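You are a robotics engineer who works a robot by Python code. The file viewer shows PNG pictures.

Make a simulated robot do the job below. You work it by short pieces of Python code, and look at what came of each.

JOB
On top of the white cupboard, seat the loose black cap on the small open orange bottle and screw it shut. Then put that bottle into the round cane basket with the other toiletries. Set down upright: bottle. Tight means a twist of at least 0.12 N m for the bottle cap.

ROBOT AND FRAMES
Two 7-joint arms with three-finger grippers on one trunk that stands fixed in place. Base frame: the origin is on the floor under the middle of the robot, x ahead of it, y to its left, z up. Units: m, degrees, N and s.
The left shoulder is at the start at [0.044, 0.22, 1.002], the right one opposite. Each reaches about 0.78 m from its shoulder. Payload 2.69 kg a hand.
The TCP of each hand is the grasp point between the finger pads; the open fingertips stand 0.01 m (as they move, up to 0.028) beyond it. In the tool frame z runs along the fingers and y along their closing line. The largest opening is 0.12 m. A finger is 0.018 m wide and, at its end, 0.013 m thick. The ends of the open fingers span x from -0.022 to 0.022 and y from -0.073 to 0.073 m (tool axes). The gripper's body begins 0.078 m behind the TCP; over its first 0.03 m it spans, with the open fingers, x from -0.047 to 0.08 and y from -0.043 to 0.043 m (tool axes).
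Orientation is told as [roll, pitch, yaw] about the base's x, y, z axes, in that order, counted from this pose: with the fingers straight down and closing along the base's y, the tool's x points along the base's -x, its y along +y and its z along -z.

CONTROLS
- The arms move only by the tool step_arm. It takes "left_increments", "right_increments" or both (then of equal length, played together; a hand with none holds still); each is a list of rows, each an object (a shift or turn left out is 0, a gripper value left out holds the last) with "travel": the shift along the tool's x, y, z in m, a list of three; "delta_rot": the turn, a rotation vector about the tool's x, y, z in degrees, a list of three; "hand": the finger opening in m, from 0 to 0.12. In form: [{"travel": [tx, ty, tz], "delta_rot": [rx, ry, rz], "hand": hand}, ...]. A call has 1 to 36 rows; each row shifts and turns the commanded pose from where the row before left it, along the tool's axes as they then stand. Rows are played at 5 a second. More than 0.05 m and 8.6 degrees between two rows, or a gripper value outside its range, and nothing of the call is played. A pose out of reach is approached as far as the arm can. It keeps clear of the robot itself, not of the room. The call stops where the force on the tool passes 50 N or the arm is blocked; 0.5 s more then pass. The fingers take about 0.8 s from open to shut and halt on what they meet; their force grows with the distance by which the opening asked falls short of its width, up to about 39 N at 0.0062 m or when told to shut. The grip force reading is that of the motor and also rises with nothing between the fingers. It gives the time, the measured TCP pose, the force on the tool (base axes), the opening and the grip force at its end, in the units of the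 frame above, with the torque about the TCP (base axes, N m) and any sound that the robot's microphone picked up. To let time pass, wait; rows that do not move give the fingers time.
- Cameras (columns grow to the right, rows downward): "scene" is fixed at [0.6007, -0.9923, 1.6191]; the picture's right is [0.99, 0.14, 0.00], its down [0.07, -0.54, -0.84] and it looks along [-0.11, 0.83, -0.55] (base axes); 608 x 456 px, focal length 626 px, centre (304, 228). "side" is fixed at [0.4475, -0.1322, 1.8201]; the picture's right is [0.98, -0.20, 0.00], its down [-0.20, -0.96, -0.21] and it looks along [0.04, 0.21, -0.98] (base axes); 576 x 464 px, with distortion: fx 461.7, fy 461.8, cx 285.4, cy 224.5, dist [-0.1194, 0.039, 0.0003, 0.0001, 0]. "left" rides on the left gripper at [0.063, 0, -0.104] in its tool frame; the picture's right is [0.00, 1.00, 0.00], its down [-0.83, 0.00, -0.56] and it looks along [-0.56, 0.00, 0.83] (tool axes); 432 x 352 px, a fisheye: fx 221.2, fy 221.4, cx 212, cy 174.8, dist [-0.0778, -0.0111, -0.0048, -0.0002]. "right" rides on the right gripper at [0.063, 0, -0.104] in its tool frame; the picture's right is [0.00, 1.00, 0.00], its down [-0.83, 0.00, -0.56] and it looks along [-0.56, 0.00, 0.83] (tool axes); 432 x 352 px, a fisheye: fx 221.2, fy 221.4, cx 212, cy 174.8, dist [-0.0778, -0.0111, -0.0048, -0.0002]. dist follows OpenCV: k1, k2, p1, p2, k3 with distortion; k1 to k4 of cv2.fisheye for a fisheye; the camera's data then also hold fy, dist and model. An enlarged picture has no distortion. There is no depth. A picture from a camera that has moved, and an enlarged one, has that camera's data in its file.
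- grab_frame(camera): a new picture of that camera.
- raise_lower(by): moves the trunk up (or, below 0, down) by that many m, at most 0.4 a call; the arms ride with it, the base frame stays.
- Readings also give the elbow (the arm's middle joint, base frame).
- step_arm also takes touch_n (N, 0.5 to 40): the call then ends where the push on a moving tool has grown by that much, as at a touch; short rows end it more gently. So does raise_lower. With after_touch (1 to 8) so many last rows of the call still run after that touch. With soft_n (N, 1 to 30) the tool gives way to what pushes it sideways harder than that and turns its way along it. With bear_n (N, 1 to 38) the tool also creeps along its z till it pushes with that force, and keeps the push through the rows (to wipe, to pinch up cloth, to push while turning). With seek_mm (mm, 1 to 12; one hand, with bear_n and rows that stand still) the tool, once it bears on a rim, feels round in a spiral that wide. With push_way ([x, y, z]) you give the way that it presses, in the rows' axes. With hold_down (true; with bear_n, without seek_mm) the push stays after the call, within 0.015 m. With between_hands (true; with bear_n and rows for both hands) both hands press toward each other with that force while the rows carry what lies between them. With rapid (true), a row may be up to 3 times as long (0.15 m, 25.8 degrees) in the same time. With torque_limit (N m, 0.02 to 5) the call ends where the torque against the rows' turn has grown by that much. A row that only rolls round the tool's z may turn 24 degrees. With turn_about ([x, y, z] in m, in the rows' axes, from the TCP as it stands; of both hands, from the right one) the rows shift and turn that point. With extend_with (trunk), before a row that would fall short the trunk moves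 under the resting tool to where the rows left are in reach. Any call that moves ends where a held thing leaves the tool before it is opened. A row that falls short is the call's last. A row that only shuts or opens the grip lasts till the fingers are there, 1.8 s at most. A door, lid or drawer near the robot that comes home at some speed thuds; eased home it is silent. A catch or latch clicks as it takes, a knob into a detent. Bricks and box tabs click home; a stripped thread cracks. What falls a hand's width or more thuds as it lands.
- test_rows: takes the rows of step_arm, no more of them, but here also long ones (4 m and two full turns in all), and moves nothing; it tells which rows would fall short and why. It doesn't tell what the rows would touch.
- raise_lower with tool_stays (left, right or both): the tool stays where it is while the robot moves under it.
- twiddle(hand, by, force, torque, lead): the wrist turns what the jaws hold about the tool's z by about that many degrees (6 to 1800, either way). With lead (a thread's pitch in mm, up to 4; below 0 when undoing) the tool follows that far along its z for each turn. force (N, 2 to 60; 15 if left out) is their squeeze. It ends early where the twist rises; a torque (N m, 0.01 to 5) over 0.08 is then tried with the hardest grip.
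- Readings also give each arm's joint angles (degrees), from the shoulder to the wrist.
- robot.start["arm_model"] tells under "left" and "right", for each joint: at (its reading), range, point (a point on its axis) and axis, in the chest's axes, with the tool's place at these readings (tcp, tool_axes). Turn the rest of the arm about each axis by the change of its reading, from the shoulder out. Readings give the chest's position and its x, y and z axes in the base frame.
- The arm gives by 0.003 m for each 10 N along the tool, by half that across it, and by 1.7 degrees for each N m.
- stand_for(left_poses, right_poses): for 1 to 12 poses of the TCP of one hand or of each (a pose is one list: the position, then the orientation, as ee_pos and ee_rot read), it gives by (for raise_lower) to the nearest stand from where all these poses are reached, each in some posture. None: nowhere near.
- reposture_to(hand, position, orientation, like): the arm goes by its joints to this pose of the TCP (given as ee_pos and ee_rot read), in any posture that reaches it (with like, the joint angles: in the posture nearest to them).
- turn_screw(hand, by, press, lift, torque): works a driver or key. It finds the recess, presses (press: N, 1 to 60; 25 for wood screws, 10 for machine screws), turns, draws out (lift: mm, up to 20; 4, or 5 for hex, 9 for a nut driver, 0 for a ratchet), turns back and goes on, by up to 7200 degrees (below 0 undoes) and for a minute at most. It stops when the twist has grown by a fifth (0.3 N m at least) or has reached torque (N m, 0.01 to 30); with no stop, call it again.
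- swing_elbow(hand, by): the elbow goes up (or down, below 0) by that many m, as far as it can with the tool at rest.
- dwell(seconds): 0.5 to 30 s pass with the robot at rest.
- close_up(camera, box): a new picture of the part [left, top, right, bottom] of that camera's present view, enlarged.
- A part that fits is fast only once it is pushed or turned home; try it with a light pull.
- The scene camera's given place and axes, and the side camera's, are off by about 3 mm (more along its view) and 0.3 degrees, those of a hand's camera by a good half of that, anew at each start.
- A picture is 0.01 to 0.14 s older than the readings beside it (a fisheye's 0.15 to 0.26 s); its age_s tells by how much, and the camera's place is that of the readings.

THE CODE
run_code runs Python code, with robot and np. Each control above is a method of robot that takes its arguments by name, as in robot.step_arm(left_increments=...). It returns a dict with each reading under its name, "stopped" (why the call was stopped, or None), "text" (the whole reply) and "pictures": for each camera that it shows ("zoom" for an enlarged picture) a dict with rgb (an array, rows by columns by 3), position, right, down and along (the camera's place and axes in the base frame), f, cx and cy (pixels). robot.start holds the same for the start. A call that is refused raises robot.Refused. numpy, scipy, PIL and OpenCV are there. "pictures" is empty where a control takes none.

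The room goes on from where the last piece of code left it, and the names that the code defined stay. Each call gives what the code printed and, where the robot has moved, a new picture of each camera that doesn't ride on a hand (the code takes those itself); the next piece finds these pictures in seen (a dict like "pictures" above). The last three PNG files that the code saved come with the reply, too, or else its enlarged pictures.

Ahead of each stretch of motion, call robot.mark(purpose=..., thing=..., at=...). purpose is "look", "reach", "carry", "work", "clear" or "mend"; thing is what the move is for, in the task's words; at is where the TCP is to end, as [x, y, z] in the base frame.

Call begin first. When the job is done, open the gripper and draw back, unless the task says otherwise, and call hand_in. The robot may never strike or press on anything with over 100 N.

Request:
begin()

```text
The code runs in /workdir/runs/start0.
clock: 0.0
left_ee_pos: [0.3536, 0.2006, 1.0642]
left_ee_rot: [0.0, 0.0, 0.0]
left_ft_force: [0.3, -0.5, -0.3]
left_torque: [0.01, -0.02, -0.01]
left_opening: 0.1201
left_grasp_force: 0.0
left_joint angles: [169.6, 40.7, 69.7, 95.3, -46.9, -105.1, 52.8]
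left_elbow: [0.1818, 0.392, 1.1966]
right_ee_pos: [0.3351, -0.0807, 1.1449]
right_ee_rot: [0.0, 0.0, 0.0]
right_ft_force: [-0.4, -1.0, -0.2]
right_torque: [-0.01, 0.0, 0.01]
right_opening: 0.1197
right_grasp_force: 0.0
right_joint angles: [169.6, 17.4, 81.2, 72.1, -39.4, -113.6, 61.6]
right_elbow: [0.2064, -0.2816, 1.2373]
trunk travel left (down, up): [-0.37, 0.068]
chest position: [0.0261, -0.0, 1.0094]
chest axes: [[0.9209, -0.0002, -0.3897], [0.0002, 1.0, 0.0], [0.3897, -0.0001, 0.9209]]
at 0 s; pictures: scene, side
```

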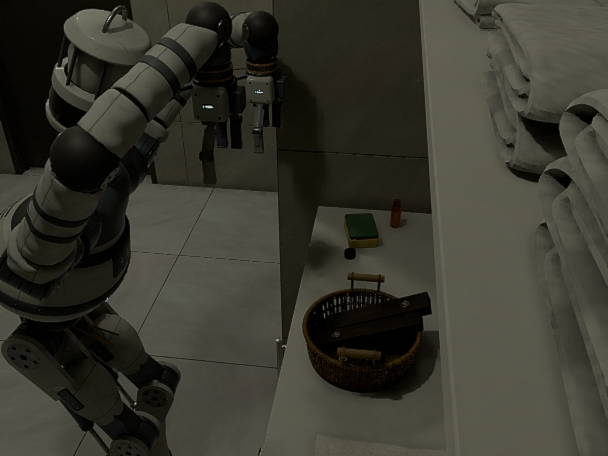

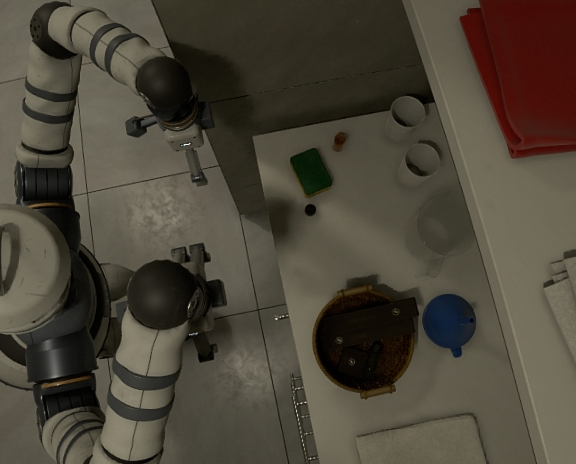

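```python
import json, os
from PIL import Image
print(robot.start.keys())
print({k:v for k,v in robot.start.items() if k not in('pictures','text')})
for c,p in robot.start['pictures'].items():
    print(c,{k:(v if k!='rgb' else v.shape) for k,v in p.items()})
def save(p,name,gain=1.0,gamma=1.0,scale=1):
    a=p['rgb'].astype(float)/255
    a=np.clip(a*gain,0,1)**gamma
    im=Image.fromarray((a*255).astype(np.uint8))
    if scale!=1: im=im.resize((int(im.width*scale),int(im.height*scale)),Image.LANCZOS)
    im.save(name)
def zoom(cam,box):
    r=robot.close_up(camera=cam,box=box)
    return r['pictures']['zoom']
z1=zoom('scene',[325,185,425,275]); save(z1,'z1.png',1.8,0.8)
z2=zoom('side',[275,120,375,225]); save(z2,'z2.png',1.8,0.8)
z3=zoom('side',[300,270,440,410]); save(z3,'z3.png',2.0,0.7)
for z in (z1,z2,z3): print({k:(v if k!='rgb' else v.shape) for k,v in z.items()})
```

```text
dict_keys(['stopped', 'text', 'clock', 'left_ee_pos', 'left_ee_rot', 'left_ft_force', 'left_torque', 'left_opening', 'left_grasp_force', 'left_joint angles', 'left_elbow', 'right_ee_pos', 'right_ee_rot', 'right_ft_force', 'right_torque', 'right_opening', 'right_grasp_force', 'right_joint angles', 'right_elbow', 'trunk travel left (down, up)', 'chest position', 'chest axes', 'pictures', 'arm_model'])
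{'stopped': None, 'clock': 0.0, 'left_ee_pos': [0.3536, 0.2006, 1.0642], 'left_ee_rot': [0.0, 0.0, 0.0], 'left_ft_force': [0.3, -0.5, -0.3], 'left_torque': [0.01, -0.02, -0.01], 'left_opening': 0.1201, 'left_grasp_force': 0.0, 'left_joint angles': [169.6, 40.7, 69.7, 95.3, -46.9, -105.1, 52.8], 'left_elbow': [0.1818, 0.392, 1.1966], 'right_ee_pos': [0.3351, -0.0807, 1.1449], 'right_ee_rot': [0.0, 0.0, 0.0], 'right_ft_force': [-0.4, -1.0, -0.2], 'right_torque': [-0.01, 0.0, 0.01], 'right_opening': 0.1197, 'right_grasp_force': 0.0, 'right_joint angles': [169.6, 17.4, 81.2, 72.1, -39.4, -113.6, 61.6], 'right_elbow': [0.2064, -0.2816, 1.2373], 'trunk travel left (down, up)': [-0.37, 0.068], 'chest position': [0.0261, -0.0, 1.0094], 'chest axes': [[0.9209, -0.0002, -0.3897], [0.0002, 1.0, 0.0], [0.3897, -0.0001, 0.9209]], 'arm_model': {'left': {'at': [169.6, 40.69, 69.74, 95.32, -46.86, -105.07, 52.81], 'range': [[-66.0, 170.0], [-23.0, 147.0], [-147.0, 147.0], [2.0, 144.0], [-164.0, 164.0], [-115.0, 115.0], [-172.0, 172.0]], 'point': [[0.02, 0.1542, 0.0], [0.02, 0.2202, 0.0], [0.032, 0.2772, 0.0652], [0.0726, 0.3899, 0.2324], [0.1152, 0.3403, 0.2951], [0.195, 0.1998, 0.3805], [0.2165, 0.1998, 0.3299]], 'axis': [[0.0, -1.0, 0.0], [-0.9836, 0.0, 0.1806], [-0.1369, -0.652, -0.7458], [0.8819, 0.2626, -0.3915], [-0.4364, 0.7687, -0.4675], [-0.733, -0.6051, -0.3107], [-0.3904, 0.0002, 0.9207]], 'slides': [False, False, False, False, False, False, False], 'tcp': [0.281, 0.1998, 0.1776], 'tool_axes': [[-0.9207, -0.0008, -0.3904], [-0.0006, 1.0, -0.0005], [0.3904, -0.0002, -0.9207]]}, 'right': {'at': [169.6, 17.37, 81.22, 72.12, -39.35, -113.55, 61.56], 'range': [[-66.0, 170.0], [-23.0, 147.0], [-147.0, 147.0], [2.0, 144.0], [-164.0, 164.0], [-115.0, 115.0], [-172.0, 172.0]], 'point':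 [[0.02, -0.1542, 0.0], [0.02, -0.2202, 0.0], [0.0351, -0.2463, 0.082], [0.076, -0.2805, 0.2808], [0.1, -0.2274, 0.3501], [0.1451, -0.0801, 0.4485], [0.1665, -0.0801, 0.3978]], 'axis': [[0.0, -1.0, 0.0], [0.9836, 0.0, -0.1806], [0.1723, -0.2986, 0.9387], [-0.9638, 0.1457, 0.2233], [0.2466, 0.8059, 0.5382], [0.8096, -0.4765, 0.3426], [0.3897, 0.0, -0.9209]], 'slides': [False, False, False, False, False, False, False], 'tcp': [0.231, -0.0801, 0.2455], 'tool_axes': [[-0.9209, 0.0003, -0.3897], [0.0003, 1.0, 0.0001], [0.3897, 0.0, -0.9209]]}}}
scene {'position': array([ 0.6007, -0.9923,  1.6191]), 'right': array([0.9909, 0.135 , 0.    ]), 'down': array([ 0.0737, -0.5412, -0.8377]), 'along': array([-0.1131,  0.83  , -0.5462]), 'f': 626.4, 'cx': 304.0, 'cy': 228.0, 'age_s': 0.114, 'rgb': (456, 608, 3)}
right {'position': array([ 0.2718, -0.0811,  1.2502]), 'right': array([-0.0041,  1.    , -0.0013]), 'down': array([0.831 , 0.0041, 0.5563]), 'along': array([ 0.5563,  0.0011, -0.831 ]), 'f': 221.2, 'cx': 212.0, 'cy': 174.8, 'fy': 221.4, 'dist': array([-0.0778, -0.0111, -0.0048, -0.0002]), 'model': 'fisheye', 'age_s': 0.164, 'rgb': (352, 432, 3)}
left {'position': array([0.2891, 0.2005, 1.1673]), 'right': array([ 3.5e-03,  1.0e+00, -3.0e-04]), 'down': array([ 0.8302, -0.0028,  0.5575]), 'along': array([ 0.5575, -0.0022, -0.8303]), 'f': 221.2, 'cx': 212.0, 'cy': 174.8, 'fy': 221.4, 'dist': array([-0.0778, -0.0111, -0.0048, -0.0002]), 'model': 'fisheye', 'age_s': 0.228, 'rgb': (352, 432, 3)}
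side {'position': array([ 0.4475, -0.1322,  1.8201]), 'right': array([ 0.9792, -0.2031,  0.    ]), 'down': array([-0.1984, -0.9565, -0.2139]), 'along': array([ 0.0434,  0.2095, -0.9768]), 'f': 461.7, 'cx': 285.4, 'cy': 224.5, 'fy': 461.8, 'dist': array([-1.194e-01,  3.900e-02,  3.000e-04,  1.000e-04,  0.000e+00]), 'model': 'radial', 'age_s': 0.131, 'rgb': (464, 576, 3)}
{'position': array([ 0.6007, -0.9923,  1.6191]), 'right': array([0.9909, 0.135 , 0.    ]), 'down': array([ 0.0737, -0.5412, -0.8377]), 'along': array([-0.1131,  0.83  , -0.5462]), 'f': 3173.9, 'cx': -55.7, 'cy': 217.9, 'age_s': 0.114, 'rgb': (456, 608, 3)}
{'position': array([ 0.4475, -0.1322,  1.8201]), 'right': array([ 0.9792, -0.2031,  0.    ]), 'down': array([-0.1984, -0.9565, -0.2139]), 'along': array([ 0.0434,  0.2095, -0.9768]), 'f': 2003.8, 'cx': 114.1, 'cy': 458.4, 'age_s': 0.131, 'rgb': (461, 576, 3)}
{'position': array([ 0.4475, -0.1322,  1.8201]), 'right': array([ 0.9792, -0.2031,  0.    ]), 'down': array([-0.1984, -0.9565, -0.2139]), 'along': array([ 0.0434,  0.2095, -0.9768]), 'f': 1458.2, 'cx': 12.9, 'cy': -143.8, 'age_s': 0.131, 'rgb': (461, 576, 3)}
at 0 s; pictures: z1.png, z2.png, z3.png
```

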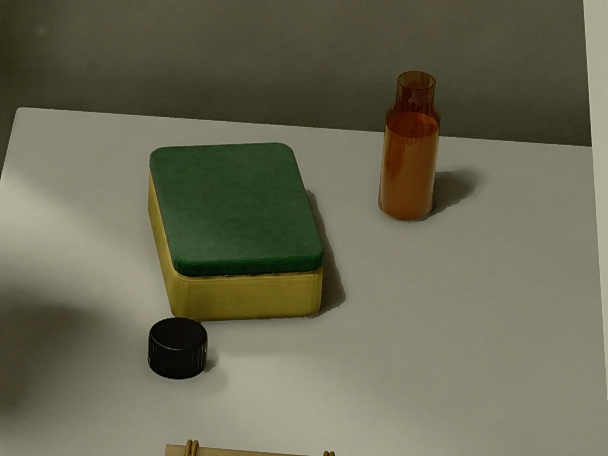

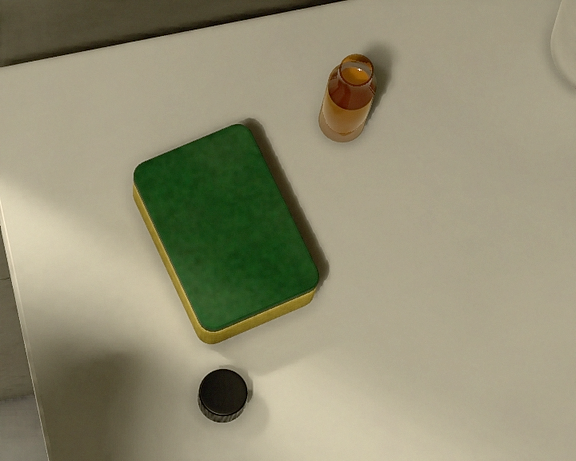

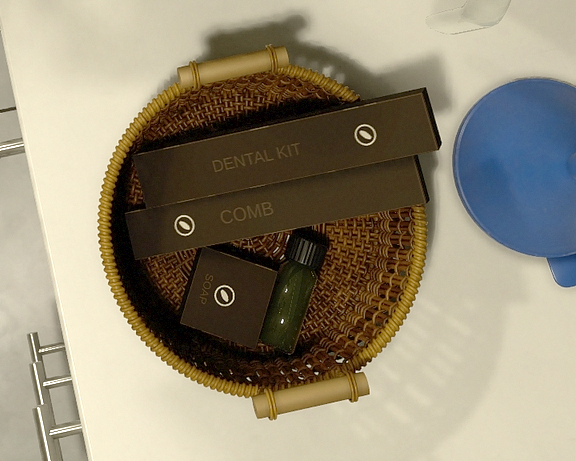

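```python
a1=zoom('scene',[375,192,417,234]); save(a1,'z1.png',2.0,0.8)
a2=zoom('side',[322,124,358,160]); save(a2,'z2.png',1.8,0.8)
a3=zoom('scene',[330,234,370,274]); 
a4=zoom('side',[292,192,328,228]); 
im=np.hstack([a3['rgb'][:456],a4['rgb'][:456]]); save({'rgb':im},'z3.png',2.0,0.6)
for z in (a1,a2,a3,a4): print({k:(v if k!='rgb' else v.shape) for k,v in z.items() if k in('f','cx','cy','rgb')})
```

```text
{'f': 6801.2, 'cx': -694.9, 'cy': 390.9, 'rgb': (456, 608, 3)}
{'f': 5803.9, 'cx': -403.3, 'cy': 1274.5, 'rgb': (461, 576, 3)}
{'f': 7141.2, 'cx': -220.4, 'cy': -68.4, 'rgb': (456, 608, 3)}
{'f': 5891.0, 'cx': -26.6, 'cy': 415.7, 'rgb': (461, 576, 3)}
at 0 s; pictures: z1.png, z2.png, z3.png
```

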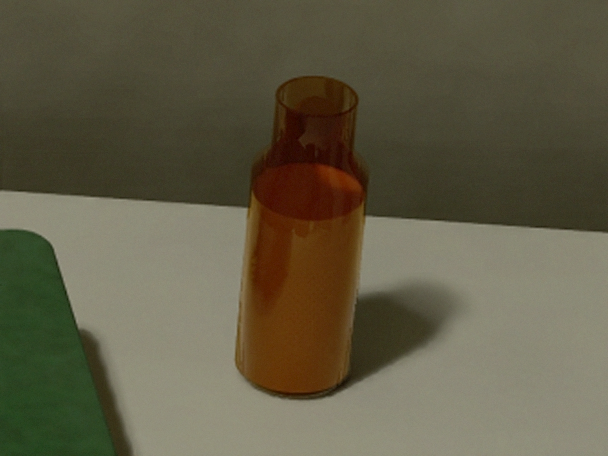

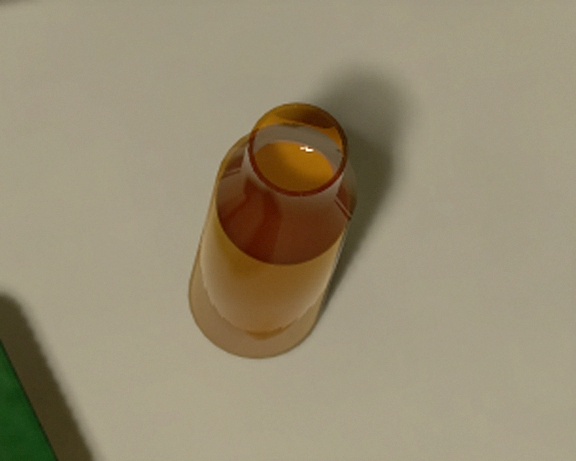

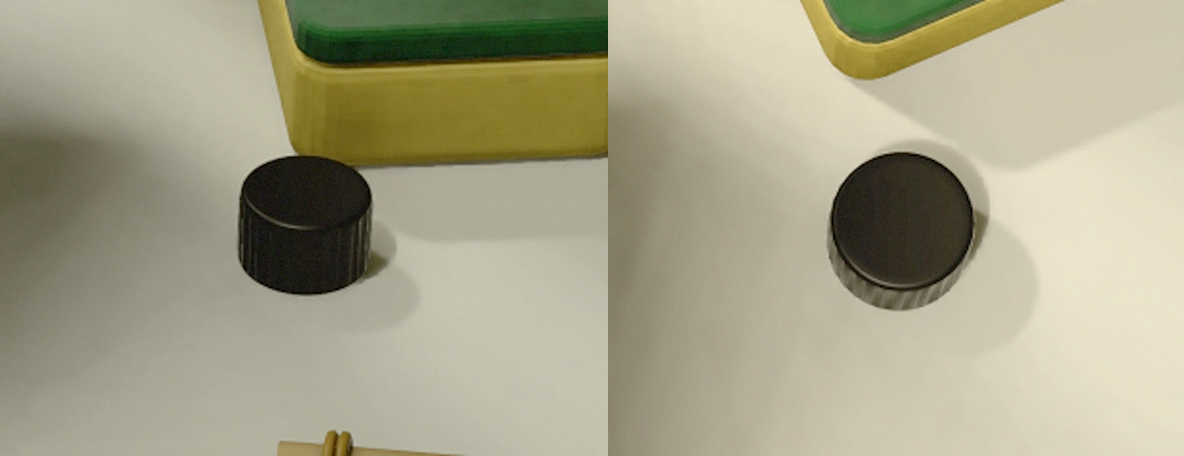

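```python
import cv2
from scipy.spatial.transform import Rotation as Rot
def ray(p,u,v):
    f=p['f']; fy=p.get('fy',f)
    if 'dist' in p:
        K=np.array([[f,0,p['cx']],[0,fy,p['cy']],[0,0,1.]])
        pt=np.array([[[u,v]]],float)
        if p['model']=='fisheye': x,y=cv2.fisheye.undistortPoints(pt,K,np.array(p['dist'],float))[0,0]
        else: x,y=cv2.undistortPoints(pt,K,np.array(p['dist'],float))[0,0]
    else: x,y=(u-p['cx'])/f,(v-p['cy'])/fy
    d=x*np.array(p['right'])+y*np.array(p['down'])+np.array(p['along'])
    return np.array(p['position'],float),d/np.linalg.norm(d)
def proj(p,X):
    X=np.atleast_2d(np.array(X,float))-p['position']
    c=np.stack([X@p['right'],X@p['down'],X@p['along']],1)
    f=p['f']; fy=p.get('fy',f)
    K=np.array([[f,0,p['cx']],[0,fy,p['cy']],[0,0,1.]])
    if 'dist' in p:
        if p['model']=='fisheye': return cv2.fisheye.projectPoints(c[None],np.zeros(3),np.zeros(3),K,np.array(p['dist'],float))[0][0]
        return cv2.projectPoints(c,np.zeros(3),np.zeros(3),K,np.array(p['dist'],float))[0][:,0]
    return c[:,:2]/c[:,2:]*[f,fy]+[p['cx'],p['cy']]
def tri(*rs):
    A=np.zeros((3,3));b=np.zeros(3)
    for o,d in rs:
        M=np.eye(3)-np.outer(d,d);A+=M;b+=M@o
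    X=np.linalg.solve(A,b)
    return X,[round(float(np.linalg.norm(np.cross(X-o,d))),4) for o,d in rs]
def onz(p,u,v,z):
    o,d=ray(p,u,v); return o+d*(z-o[2])/d[2]
np.set_printoptions(precision=4,suppress=True)
print('mouth',tri(ray(a1,317,96),ray(a2,298,149)))
print('base',tri(ray(a1,293,365),ray(a2,255,296)))
print('cap top',tri(ray(a3,306,192),ray(a4,902-608,220)))
print('cap bottom',tri(ray(a3,304,255),ray(a4,898-608,242)))
print('corner',tri(ray(z1,19,108),ray(robot.start['pictures']['side'],253,136)))
for X,p,w in (([0.6,0.25,0.85],a1,83),([0.6,0.25,0.85],a2,99),([0.6,0.25,0.81],a1,118),([0.6,0.25,0.79],a2,132),([0.52,0.11,0.8],a3,134),([0.52,0.11,0.8],a4,142)):
    print(w*((np.array(X)-p['position'])@p['along'])/p['f'])
save(robot.start['pictures']['left'],'z1.png',1.8,0.8,2)
save(robot.start['pictures']['right'],'z2.png',1.8,0.8,2)
save(robot.start['pictures']['side'],'z3.png',1.8,0.8,2)
```

```text
mouth (array([0.6438, 0.2302, 0.9054]), [0.0005, 0.0005])
base (array([0.644 , 0.2304, 0.8393]), [0.0006, 0.0006])
cap top (array([0.5508, 0.0975, 0.8527]), [0.0003, 0.0003])
cap bottom (array([0.5509, 0.0972, 0.8385]), [0.0004, 0.0004])
corner (array([0.4608, 0.2969, 0.8364]), [0.0001, 0.0001])
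0.017710912628653763
0.017642279315632593
0.025558429927071694
0.024855980041006913
0.025733970629586066
0.025317534096078762
at 0 s; pictures: z1.png, z2.png, z3.png
```

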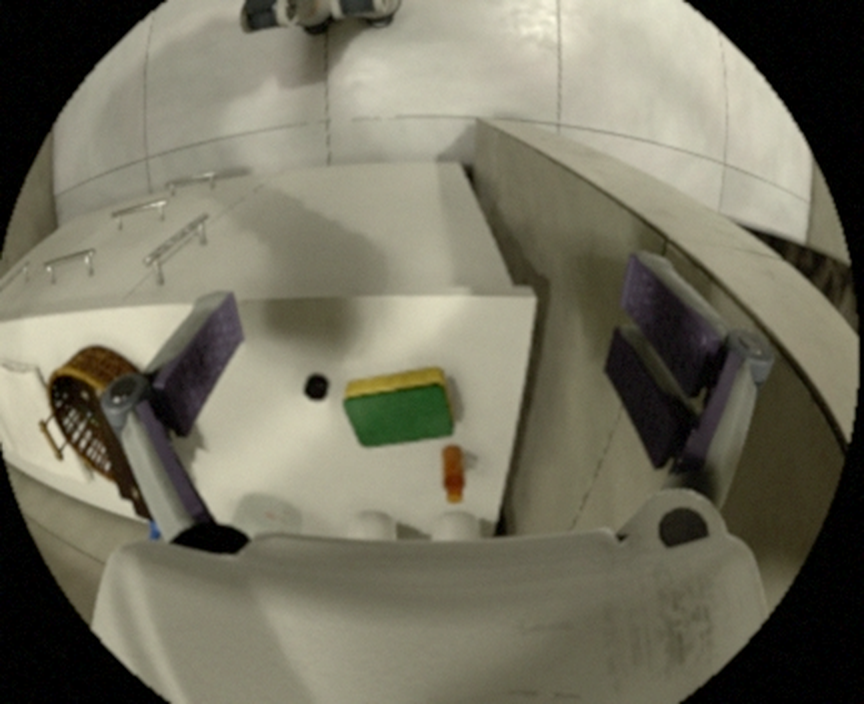

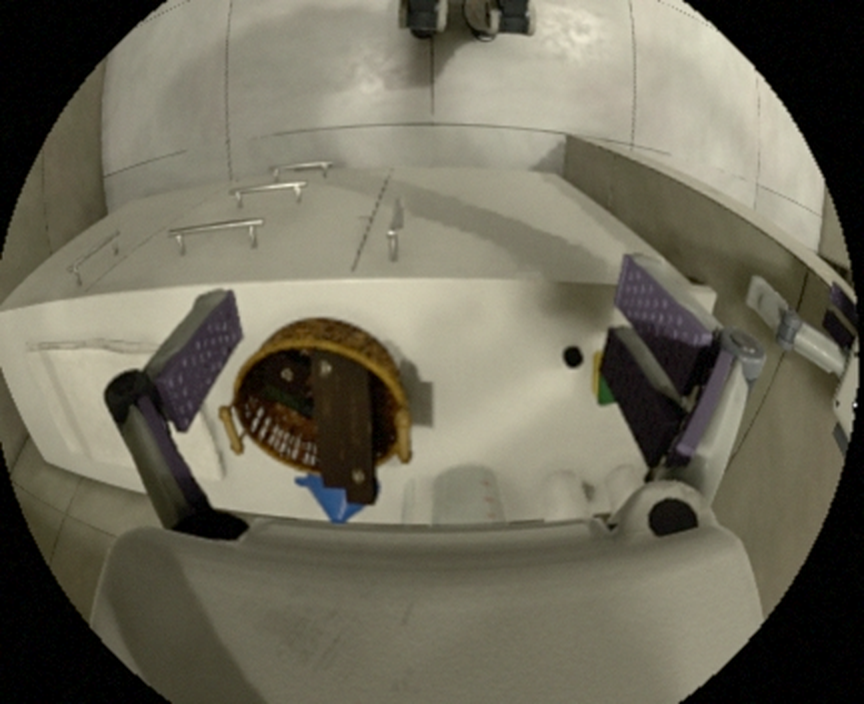

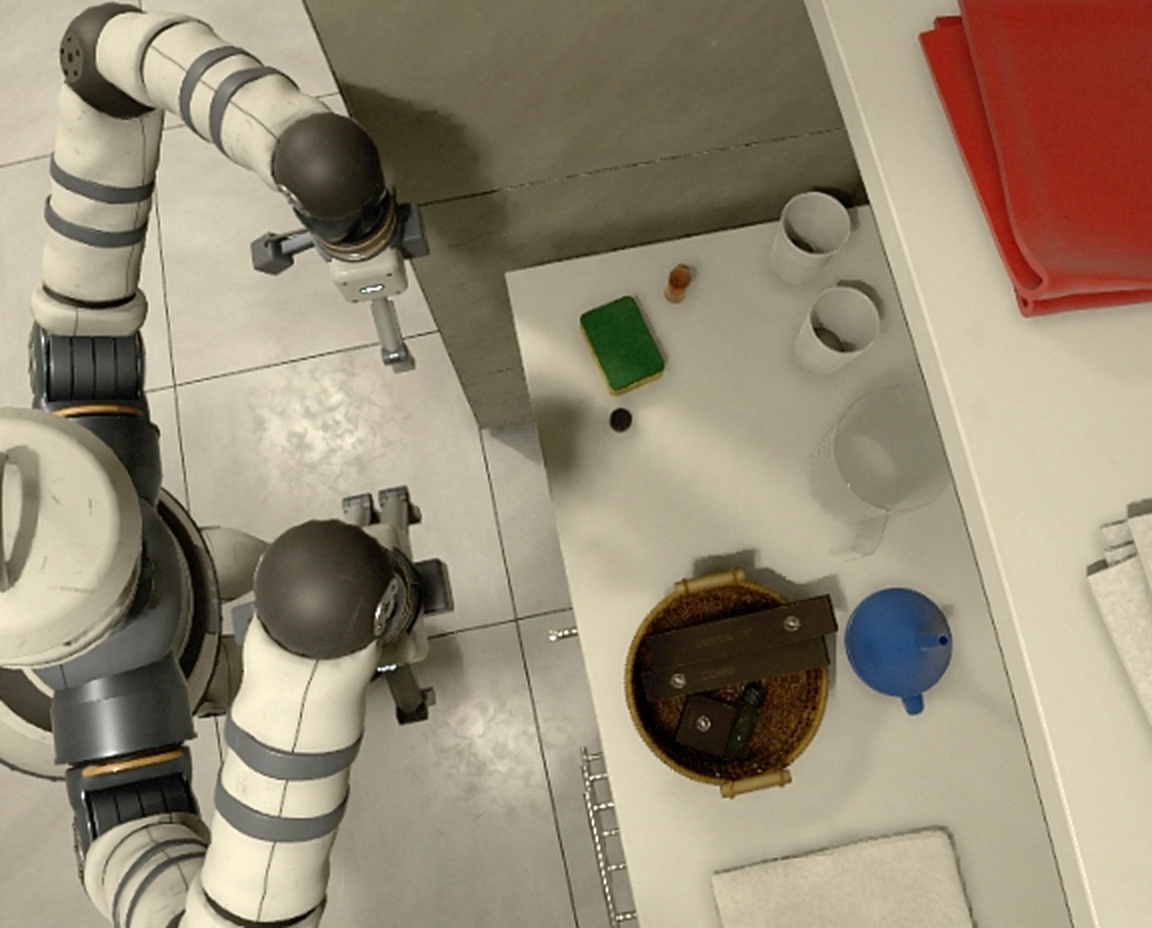

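```python
S=robot.start['pictures']
b1=zoom('scene',[295,265,445,400]); save(b1,'z1.png',3.0,0.6,1.5)
b2=zoom('side',[345,315,425,395]); save(b2,'z2.png',3.0,0.6,1.5)
b3=zoom('right',[100,150,220,260]); save(b3,'z3.png',2.5,0.6,1.5)
print('wall foot',onz(S['side'],240,214,0),onz(S['left'],238,59,0),onz(S['right'],283,67,0))
for n,(u,v) in dict(spA=(135,168),spB=(243,123),spC=(320,287),spD=(207,333)).items(): print(n,onz(z2,u,v,0.868))
print('sponge', tri(ray(z1,155,150),ray(z2,137,170)),tri(ray(z1,320,258),ray(z2,317,287)))
for n,(u,v,z) in dict(cup1=(408,112,.93),cup2=(422,160,.93),jug=(447,225,.97),basket=(364,341,.91),funnel=(449,321,.84)).items(): print(n,onz(S['side'],u,v,z))
# shelf edge: intersect planes
def plane(p,a,b):
    o,d1=ray(p,*a);_,d2=ray(p,*b);n=np.cross(d1,d2);n/=np.linalg.norm(n);return n,n@o
n1,c1=plane(S['scene'],(419,0),(447,455)); n2,c2=plane(S['side'],(403,0),(541,463))
for y in(-.3,0,.25):
    print('shelf',np.linalg.solve(np.array([n1,n2,[0,1,0]]),[c1,c2,y]))
for nm,kw in dict(
 Lcap=dict(left_poses=[[0.551,0.097,0.86,0,0,0]]),
 Rcap=dict(right_poses=[[0.551,0.097,0.86,0,0,0]]),
 Lb=dict(left_poses=[[0.644,0.23,0.92,0,0,0]]),
 Rb=dict(right_poses=[[0.644,0.23,0.92,0,0,0]]),
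 Rbask=dict(right_poses=[[0.60,-0.22,0.92,0,0,0],[0.60,-0.22,1.02,0,0,0]]),
 Lbask=dict(left_poses=[[0.60,-0.22,0.92,0,0,0],[0.60,-0.22,1.02,0,0,0]])).items():
    print(nm,robot.stand_for(**kw)['text'])
```

```text
wall foot [0.3567 0.3384 0.    ] [0.3511 0.3347 0.    ] [0.3577 0.3279 0.    ]
spA [0.5304 0.2161 0.868 ]
spB [0.5887 0.2285 0.868 ]
spC [0.6074 0.1364 0.868 ]
spD [0.5475 0.1247 0.868 ]
sponge (array([0.5312, 0.2143, 0.8696]), [0.0002, 0.0002]) (array([0.6066, 0.1364, 0.8699]), [0.001, 0.001])
cup1 [0.791  0.2449 0.93  ]
cup2 [0.7906 0.1349 0.93  ]
jug [ 0.7876 -0.0135  0.97  ]
basket [ 0.5899 -0.1934  0.91  ]
funnel [ 0.7878 -0.1971  0.84  ]
shelf [ 0.6351 -0.3     1.4187]
shelf [0.637  0.     1.4117]
shelf [0.6386 0.25   1.4058]
Lcap by: 0.0
Rcap by: None
Lb by: None
Rb by: None
Rbask by: None
Lbask by: None
at 0 s; pictures: scene, side, z1.png, z2.png, z3.png
```

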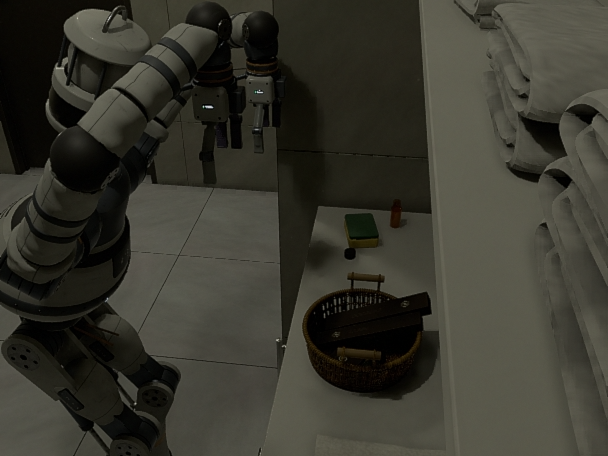

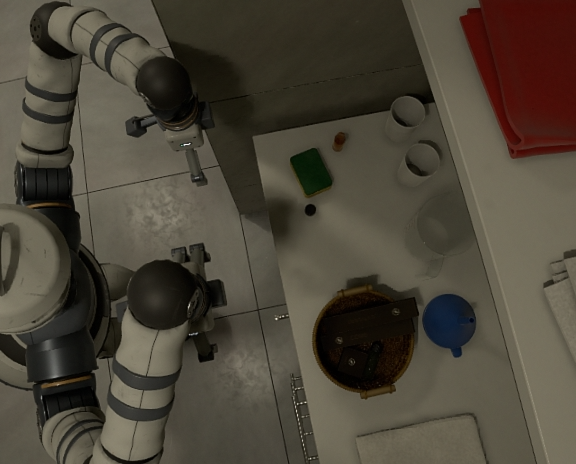

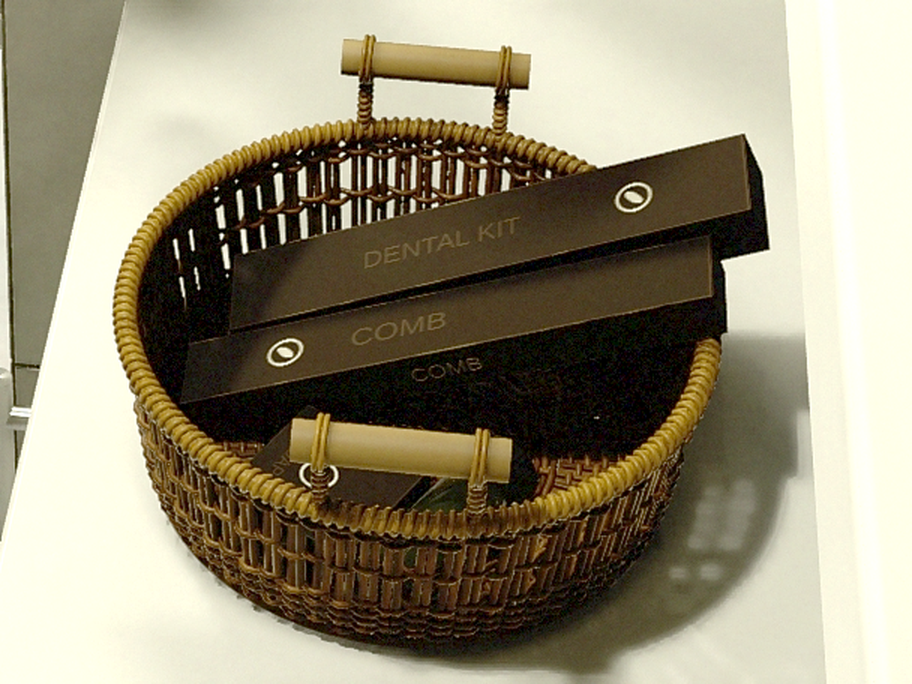

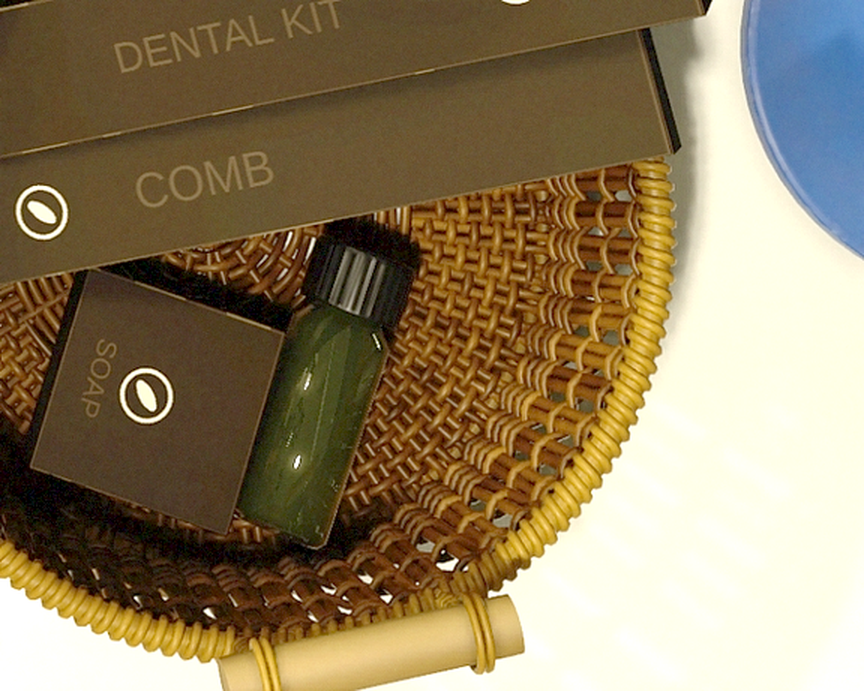

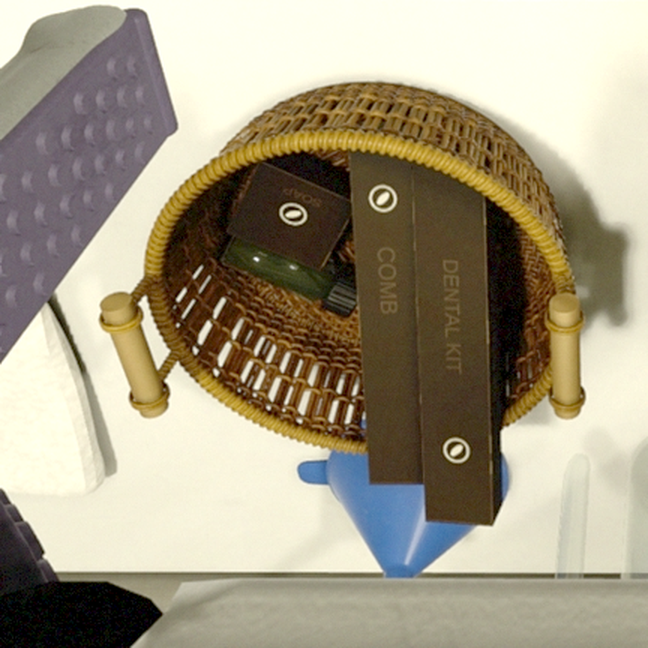

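```python
def r15(p,u,v): return ray(p,u/1.5,v/1.5)
print('soap logo',tri(r15(b2,147,396),r15(b3,292,214),r15(b1,318,472)))
print('comb logo',tri(r15(b2,42,212),r15(b3,383,198),r15(b1,284,352)))
print('dental logo',tri(ray(z3,365,134),r15(b3,456,450),r15(b1,632,197)))
print('comb far -y top corner',tri(r15(b2,668,154),r15(b3,370,483),r15(b1,713,295)))
print('comb near -y top corner',tri(ray(z3,135,260),r15(b1,181,403)))
print('dental far +y top corner',tri(ray(z3,421,88),r15(b3,493,524),r15(b1,744,135)))
print('dental near +y top corner',tri(ray(z3,135,153),r15(b1,235,256)))
print('green cap',tri(r15(b2,360,285),r15(b3,342,297)))
print('handle -y ends',tri(r15(b2,520,622),r15(b3,149,402),r15(b1,511,459)),tri(ray(z3,255,406),r15(b3,118,307),r15(b1,292,440)))
print('handle +y ends',tri(ray(z3,288,56),r15(b3,567,408),r15(b1,530,72)),tri(ray(z3,180,78),r15(b3,565,305),r15(b1,342,57)))
# rim circle fit
from scipy.optimize import least_squares
obs=[(b1,[(124,310),(145,240),(220,170),(330,133),(430,130),(560,158),(706,360),(680,425),(610,487),(520,514),(400,519),(260,485),(160,405)],1.5),
     (z3,[(105,220),(115,160),(150,105),(320,82),(420,235),(408,300),(365,358),(215,385),(140,330)],1),
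     (b3,[(153,260),(185,195),(260,150),(350,140),(450,165),(530,220),(190,370),(260,425),(330,445)],1.5)]
def res(x):
    return [np.linalg.norm(onz(p,u/s,v/s,x[2])[:2]-x[:2])-x[3] for p,pts,s in obs for u,v in pts]
f=least_squares(res,[.59,-.19,.91,.1]);print('rim',f.x,np.abs(f.fun).max())
for u,v in [(545,200),(535,300),(500,390),(430,470),(370,510)]: 
    X=onz(b2,u/1.5,v/1.5,0.845);print('floor edge',X,np.linalg.norm(X[:2]-f.x[:2]))
for u,v in [(418,265),(395,330),(328,545),(325,238),(240,515)]: print('green',onz(b2,u/1.5,v/1.5,0.857))
c1=zoom('side',[325,275,395,330]); save(c1,'z1.png',3.0,0.6,1.5)
```

```text
soap logo (array([ 0.5628, -0.2333,  0.8672]), [0.002, 0.0016, 0.0009])
comb logo (array([ 0.5471, -0.1859,  0.8749]), [0.0019, 0.0016, 0.001])
dental logo (array([ 0.6597, -0.1534,  0.9292]), [0.0022, 0.0018, 0.001])
comb far -y top corner (array([ 0.685 , -0.1992,  0.929 ]), [0.002, 0.0015, 0.001])
comb near -y top corner (array([ 0.513 , -0.1994,  0.8584]), [0.0001, 0.0001])
dental far +y top corner (array([ 0.6954, -0.1349,  0.9451]), [0.0033, 0.0028, 0.0011])
dental near +y top corner (array([ 0.5256, -0.1344,  0.8699]), [0.0011, 0.0011])
green cap (array([ 0.619 , -0.2179,  0.8661]), [0.0012, 0.0012])
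handle -y ends (array([ 0.6227, -0.2901,  0.9353]), [0.0028, 0.0031, 0.0004]) (array([ 0.558 , -0.2887,  0.9362]), [0.0022, 0.0026, 0.0023])
handle +y ends (array([ 0.6238, -0.0985,  0.9354]), [0.0016, 0.0013, 0.0005]) (array([ 0.5578, -0.0983,  0.936 ]), [0.0018, 0.0016, 0.0012])
rim [ 0.5905 -0.195   0.9072  0.0966] 0.004897306299488924
floor edge [ 0.6733 -0.2082  0.845 ] 0.0837802745633904
floor edge [ 0.6647 -0.231   0.845 ] 0.08242905861708684
floor edge [ 0.6508 -0.2499  0.845 ] 0.08154697455023341
floor edge [ 0.6293 -0.2647  0.845 ] 0.0797135474466336
floor edge [ 0.6126 -0.2708  0.845 ] 0.07890588832212315
green [ 0.6361 -0.2159  0.857 ]
green [ 0.6268 -0.2297  0.857 ]
green [ 0.5986 -0.2748  0.857 ]
green [ 0.6154 -0.2051  0.857 ]
green [ 0.5795 -0.2638  0.857 ]
at 0 s; pictures: z1.png
```

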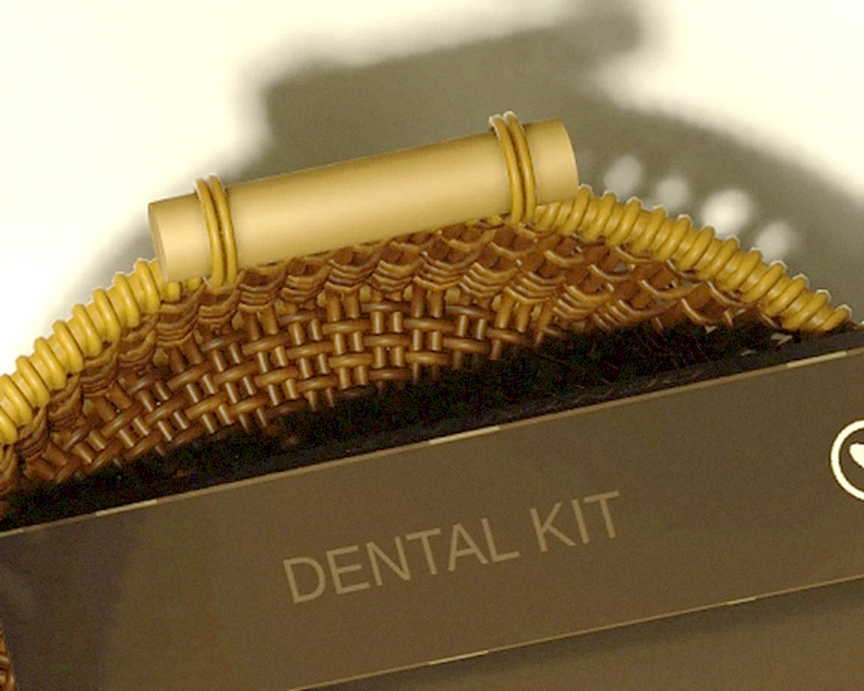

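```python
g1=zoom('scene',[180,40,300,175]); save(g1,'z1.png',3.0,0.6,1.5)
g2=zoom('side',[115,85,225,195]); save(g2,'z2.png',2.2,0.7,1.5)
g3=zoom('side',[140,235,260,370]); save(g3,'z3.png',2.2,0.7,1.5)
r=robot.test_rows(left_increments=[dict(travel=[-0.2,-0.05,0.1])]); print({k:v for k,v in r.items() if k!='pictures'})
```

```text
{'stopped': None, 'text': 'every row is in reach', 'every row is in reach': ''}
at 0 s; pictures: scene, side, z1.png, z2.png, z3.png
```

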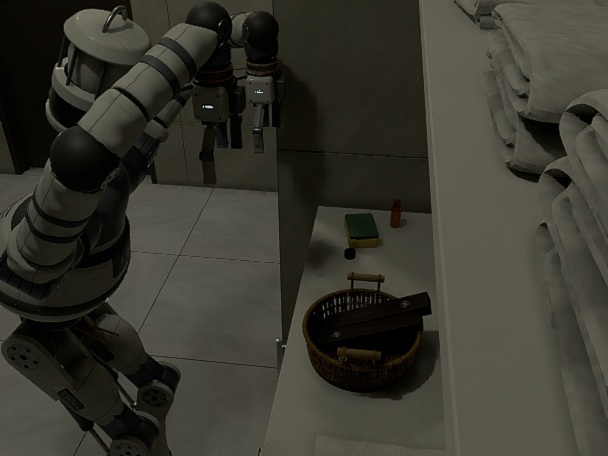

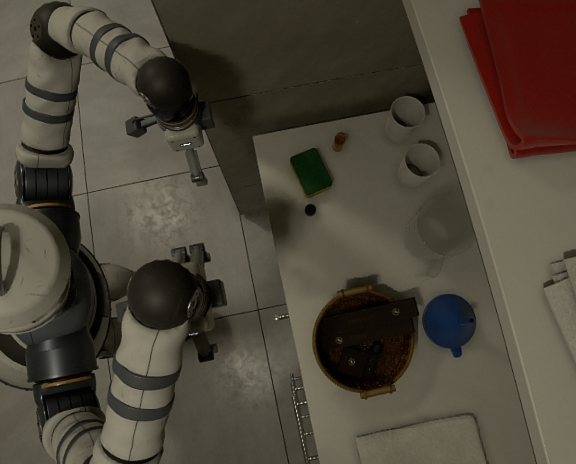

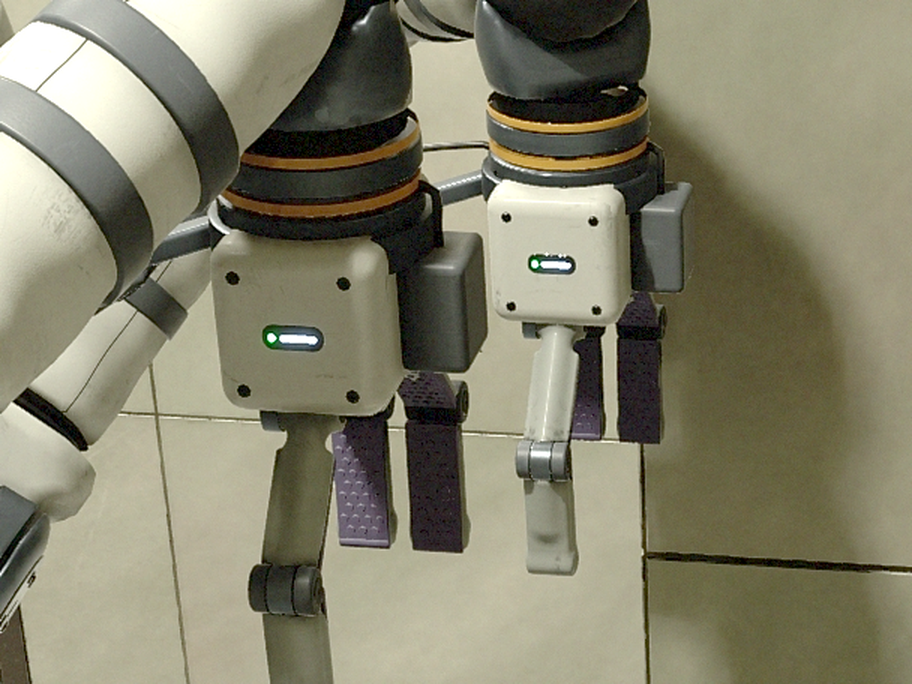

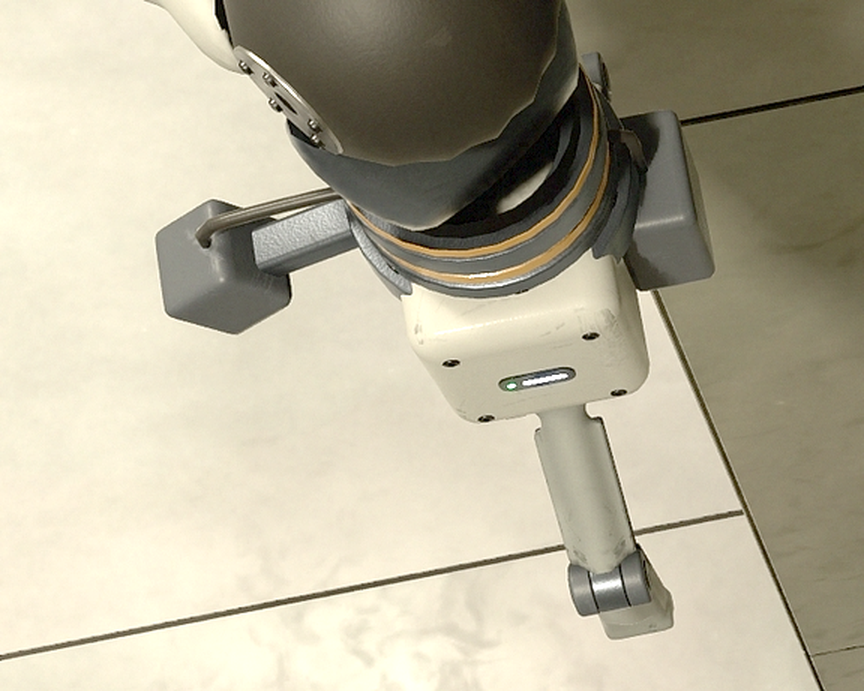

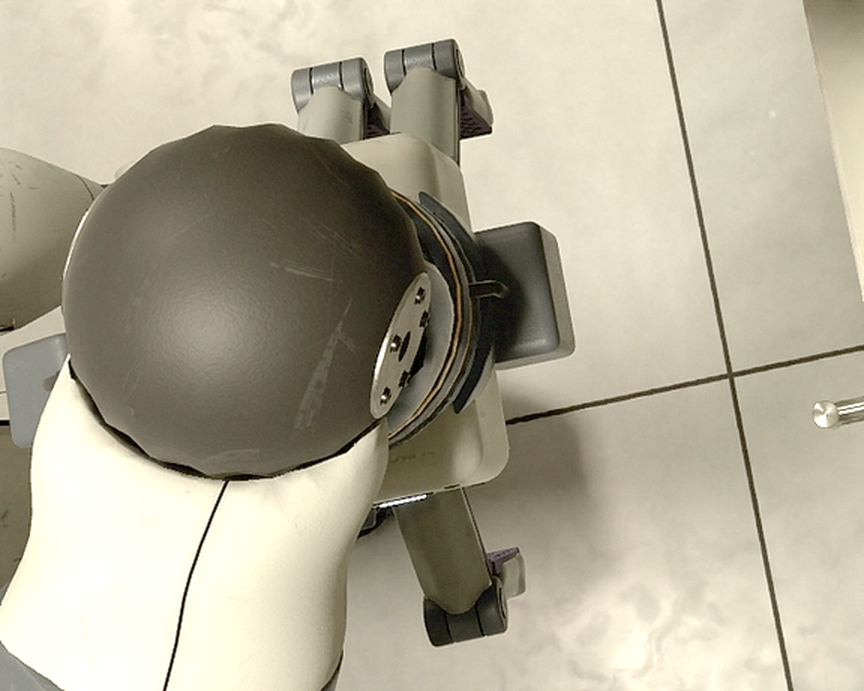

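```python
AM=robot.start['arm_model']; st=dict(robot.start)
R0=np.diag([-1.,1,-1])
def rpy2R(r): return Rot.from_euler('xyz',r,degrees=True).as_matrix()@R0
def R2rpy(R): return Rot.from_matrix(R@R0.T).as_euler('xyz',degrees=True)
def chest():
    C=np.array(st['chest axes']).T; u,_,vt=np.linalg.svd(C); return np.array(st['chest position']),u@vt
def fk(h,q):
    m=AM[h];R=np.eye(3);t=np.zeros(3);pts=[]
    for i in range(7):
        p=np.array(m['point'][i]);a=np.array(m['axis'][i]);a=a/np.linalg.norm(a)
        pts.append(R@p+t)
        Ri=Rot.from_rotvec(a*np.radians(q[i]-m['at'][i])).as_matrix()
        t=R@(p-Ri@p)+t;R=R@Ri
    c,C=chest();T=np.array(m['tool_axes']).T;u,_,vt=np.linalg.svd(T)
    return c+C@(R@np.array(m['tcp'])+t),C@R@u@vt,c+np.array(pts)@C.T
def swivel(h,P):
    s,e,w=P[1],P[3],P[5];a=(w-s)/np.linalg.norm(w-s)
    up=np.array([0,0,1.])-a*a[2];up/=np.linalg.norm(up);side=np.cross(up,a)*(1 if h=='left' else -1)
    return np.degrees(np.arctan2((e-s)@up,(e-s)@side))
def ik(h,p,R,q0,sw=None):
    lo,hi=np.array(AM[h]['range']).T;q0=np.clip(q0,lo+.5,hi-.5)
    def f(q):
        pp,RR,P=fk(h,q)
        r=[*(pp-p)*1000,*Rot.from_matrix(RR@R.T).as_rotvec()*300,*(q-q0)*0.002]
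        if sw is not None:r.append((swivel(h,P)-sw)*0.05)
        return r
    s=least_squares(f,q0,bounds=(lo,hi));return s.x,np.linalg.norm(s.fun[:6])
def wallclear(P):
    pts=np.vstack([np.linspace(P[1],P[3],15),np.linspace(P[3],P[5],15)])
    return np.hypot(np.maximum(0.352-pts[:,0],0),np.maximum(0.330-pts[:,1],0)).min()
for h in('left','right'):
    p,R,P=fk(h,st[h+'_joint angles']);print(h,p,R2rpy(R),P[[1,3,5]],swivel(h,P),wallclear(P))
qL=np.array(st['left_joint angles']);qR=np.array(st['right_joint angles'])
def show(h,p,rpy,q0,sws):
    for sw in sws:
        q,e=ik(h,np.array(p),rpy2R(rpy),q0,sw);P=fk(h,q)[2]
        print(h,np.round(p,3),rpy,'sw',round(swivel(h,P)),'err',round(e,1),q.round(0),'elb',P[3].round(3),'d',np.linalg.norm(P[5]-P[1]).round(3),'wall',wallclear(P).round(3))
for tilt,yaw in((15,0),(18,0),(18,15),(22,15),(25,30)):
    R=rpy2R([0,-tilt,yaw]);show('left',np.array([.644,.23,.875])-R[:,2]*0.012,[0,-tilt,yaw],qL,(0,40))
show('left',[.551,.097,.87],[0,0,101],qL+[0,0,0,0,0,0,90],(0,30,60))
show('left',[.50,.02,.925],[0,0,101],qL+[0,0,0,0,0,0,90],(0,30,60))
# wall edge
n1,c1_=plane(S['scene'],(274,0),(281,330)); n2,c2=plane(S['side'],(152,0),(240,214))
print('wall edge',np.linalg.solve(np.array([n1,n2,[0,0,1]]),[c1_,c2,1.05]))
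```

```text
left [0.3543 0.2001 1.0634] [ 0.0306 -0.0332  0.0775] [[0.0446 0.2202 1.0016]
 [0.1836 0.3899 1.1951]
 [0.3542 0.1999 1.2837]] 17.79685934088011 0.08556742173597569
right [ 0.3347 -0.0806  1.1455] [-0.0355 -0.0134 -0.1338] [[ 0.0445 -0.2202  1.0016]
 [ 0.2055 -0.2807  1.2383]
 [ 0.3346 -0.0805  1.366 ]] 28.59479587405355 0.41085303558256697
left [0.641 0.23  0.887] [0, -15, 0] sw 0 err 0.0 [123.  19.  90.  38. -91. -85.  19.] elb [0.324 0.289 1.053] d 0.548 wall 0.046
left [0.641 0.23  0.887] [0, -15, 0] sw 40 err 0.0 [135.  15.  48.  38. -53. -73.  15.] elb [0.317 0.274 1.093] d 0.548 wall 0.061
left [0.64  0.23  0.886] [0, -18, 0] sw 0 err 0.0 [123.  24.  90.  47. -93. -83.  24.] elb [0.318 0.311 1.051] d 0.536 wall 0.029
left [0.64  0.23  0.886] [0, -18, 0] sw 40 err 0.0 [138.  18.  47.  47. -55. -67.  19.] elb [0.309 0.291 1.105] d 0.536 wall 0.048
left [0.64  0.229 0.886] [0, -18, 15] sw 0 err 0.0 [123.  21.  90.  45. -97. -85.  39.] elb [0.322 0.297 1.051] d 0.539 wall 0.041
left [0.64  0.229 0.886] [0, -18, 15] sw 40 err 0.0 [137.  16.  48.  45. -60. -70.  36.] elb [0.313 0.278 1.103] d 0.539 wall 0.06
left [0.64  0.229 0.886] [0, -22, 15] sw 0 err 0.0 [ 123.   25.   90.   55. -101.  -83.   45.] elb [0.317 0.317 1.048] d 0.523 wall 0.027
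left [0.64  0.229 0.886] [0, -22, 15] sw 40 err 0.0 [140.  19.  48.  55. -65. -64.  43.] elb [0.305 0.293 1.114] d 0.523 wall 0.05
left [0.64  0.227 0.886] [0, -25, 30] sw 0 err 0.0 [ 122.   22.   91.   55. -108.  -87.   62.] elb [0.321 0.304 1.046] d 0.523 wall 0.038
left [0.64  0.227 0.886] [0, -25, 30] sw 40 err 0.0 [139.  16.  49.  55. -72. -68.  62.] elb [0.309 0.28  1.112] d 0.523 wall 0.062
left [0.551 0.097 0.87 ] [0, 0, 101] sw 0 err 0.0 [122.  11.  92.  52. -85. -99. 142.] elb [0.332 0.25  1.048] d 0.529 wall 0.083
left [0.551 0.097 0.87 ] [0, 0, 101] sw 30 err 0.0 [134.   9.  63.  52. -59. -86. 138.] elb [0.321 0.239 1.096] d 0.529 wall 0.096
left [0.551 0.097 0.87 ] [0, 0, 101] sw 60 err 0.0 [144.   0.  35.  52. -31. -76. 128.] elb [0.307 0.206 1.13 ] d 0.529 wall 0.132
left [0.5   0.02  0.925] [0, 0, 101] sw 0 err 0.0 [ 127.    5.   96.   58.  -82. -104.  156.] elb [0.327 0.216 1.077] d 0.518 wall 0.116
left [0.5   0.02  0.925] [0, 0, 101] sw 30 err 0.0 [141.   3.  69.  58. -56. -90. 150.] elb [0.307 0.209 1.13 ] d 0.518 wall 0.129
left [0.5   0.02  0.925] [0, 0, 101] sw 60 err 0.0 [152.  -5.  42.  58. -29. -80. 140.] elb [0.281 0.177 1.168] d 0.518 wall 0.169
wall edge [0.3654 0.283  1.05  ]
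at 0 s; pictures: none, as the robot has not moved
```

```python
def Rt(tilt,az,flip=False):
    R=rpy2R([0,-tilt,az])
    return R@np.diag([-1.,-1,1]) if flip else R
def multi(h,p,R,n=25,sw=None):
    lo,hi=np.array(AM[h]['range']).T;rng=np.random.default_rng(0);out=[]
    for _ in range(n):
        q,e=ik(h,np.array(p),R,rng.uniform(lo,hi),sw)
        if e<1 and not any(np.abs(q-o).max()<8 for o in out): out.append(q)
    for q in out:
        P=fk(h,q)[2];print('  ',q.round(0),'sw',round(swivel(h,P)),'elb',P[3].round(3))
for az in(15,30):
  for sw in(-30,0,30):
    print('side',az,sw);multi('right',[.497,.008,.863],Rt(90,az,True),12,sw)
print('top');multi('right',[.50,.01,.925],Rt(25,20,True),12,20)
print('basket');multi('right',[.64,-.228,.93],Rt(25,-30,True),12,20)
print('basket hi');multi('right',[.63,-.22,1.03],Rt(30,-30,True),12,20)
```

```text
side 15 -30
   [ 71.  24. 102. 121. -33.  74.  77.] sw -30 elb [ 0.254 -0.314  0.821]
   [ 147.  -22.   25.  121. -164.  -92.   -9.] sw 80 elb [ 0.28  -0.102  1.128]
   [  71.   24.  102.  121.  147.  -74. -103.] sw -30 elb [ 0.254 -0.314  0.82 ]
side 15 0
   [ 98.  23.  74. 121. -24.  87. 101.] sw 0 elb [ 0.312 -0.311  0.924]
   [ 147.  -22.   25.  121. -164.  -92.   -9.] sw 80 elb [ 0.28  -0.102  1.128]
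   [ 98.  23.  74. 121. 156. -87. -79.] sw 0 elb [ 0.312 -0.311  0.924]
side 15 30
   [122.  12.  51. 121. -10.  95. 126.] sw 30 elb [ 0.333 -0.258  1.027]
   [ 147.  -22.   25.  121. -164.  -92.   -9.] sw 80 elb [ 0.28  -0.102  1.128]
   [113.  18.  60. 121. 164. -92. -64.] sw 17 elb [ 0.329 -0.285  0.986]
side 30 -30
   [ 66.  33. 111. 123. -25.  49.  72.] sw -30 elb [ 0.227 -0.357  0.819]
   [  66.   33.  111.  123.  155.  -49. -107.] sw -30 elb [ 0.228 -0.357  0.82 ]
side 30 0
   [ 96.  35.  78. 123. -29.  62. 102.] sw 0 elb [ 0.286 -0.365  0.922]
   [ 96.  35.  77. 123. 151. -62. -78.] sw 0 elb [ 0.286 -0.365  0.923]
side 30 30
   [122.  24.  49. 123. -26.  75. 127.] sw 29 elb [ 0.319 -0.317  1.026]
   [122.  23.  48. 123. 154. -75. -52.] sw 30 elb [ 0.32  -0.316  1.027]
top
   [ 139.   15.   80.   90.  -85.  -72. -124.] sw 20 elb [ 0.305 -0.27   1.126]
   [139.  15.  80.  90.  95.  72.  56.] sw 20 elb [ 0.305 -0.27   1.125]
basket
   [ 107.  -18. -147.   50.  -50.  100.   14.] sw -126 elb [ 0.327 -0.145  0.996]
   [135.  18.  71.  50.  92.  81.  60.] sw 20 elb [ 0.312 -0.287  1.098]
   [ 135.   18.   70.   50.  -87.  -81. -121.] sw 20 elb [ 0.312 -0.287  1.099]
basket hi
   [ 119.  -18. -147.   45.  -53.  103.   14.] sw -124 elb [ 0.322 -0.144  1.056]
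   [143.  15.  73.  45.  92.  88.  56.] sw 20 elb [ 0.298 -0.267  1.14 ]
   [ 144.   14.   72.   45.  -88.  -88. -124.] sw 20 elb [ 0.297 -0.267  1.141]
   [ 156.  -16.  -26.   45. -164.   67.   27.] sw 122 elb [ 0.268 -0.153  1.178]
at 0 s; pictures: none, as the robot has not moved
```

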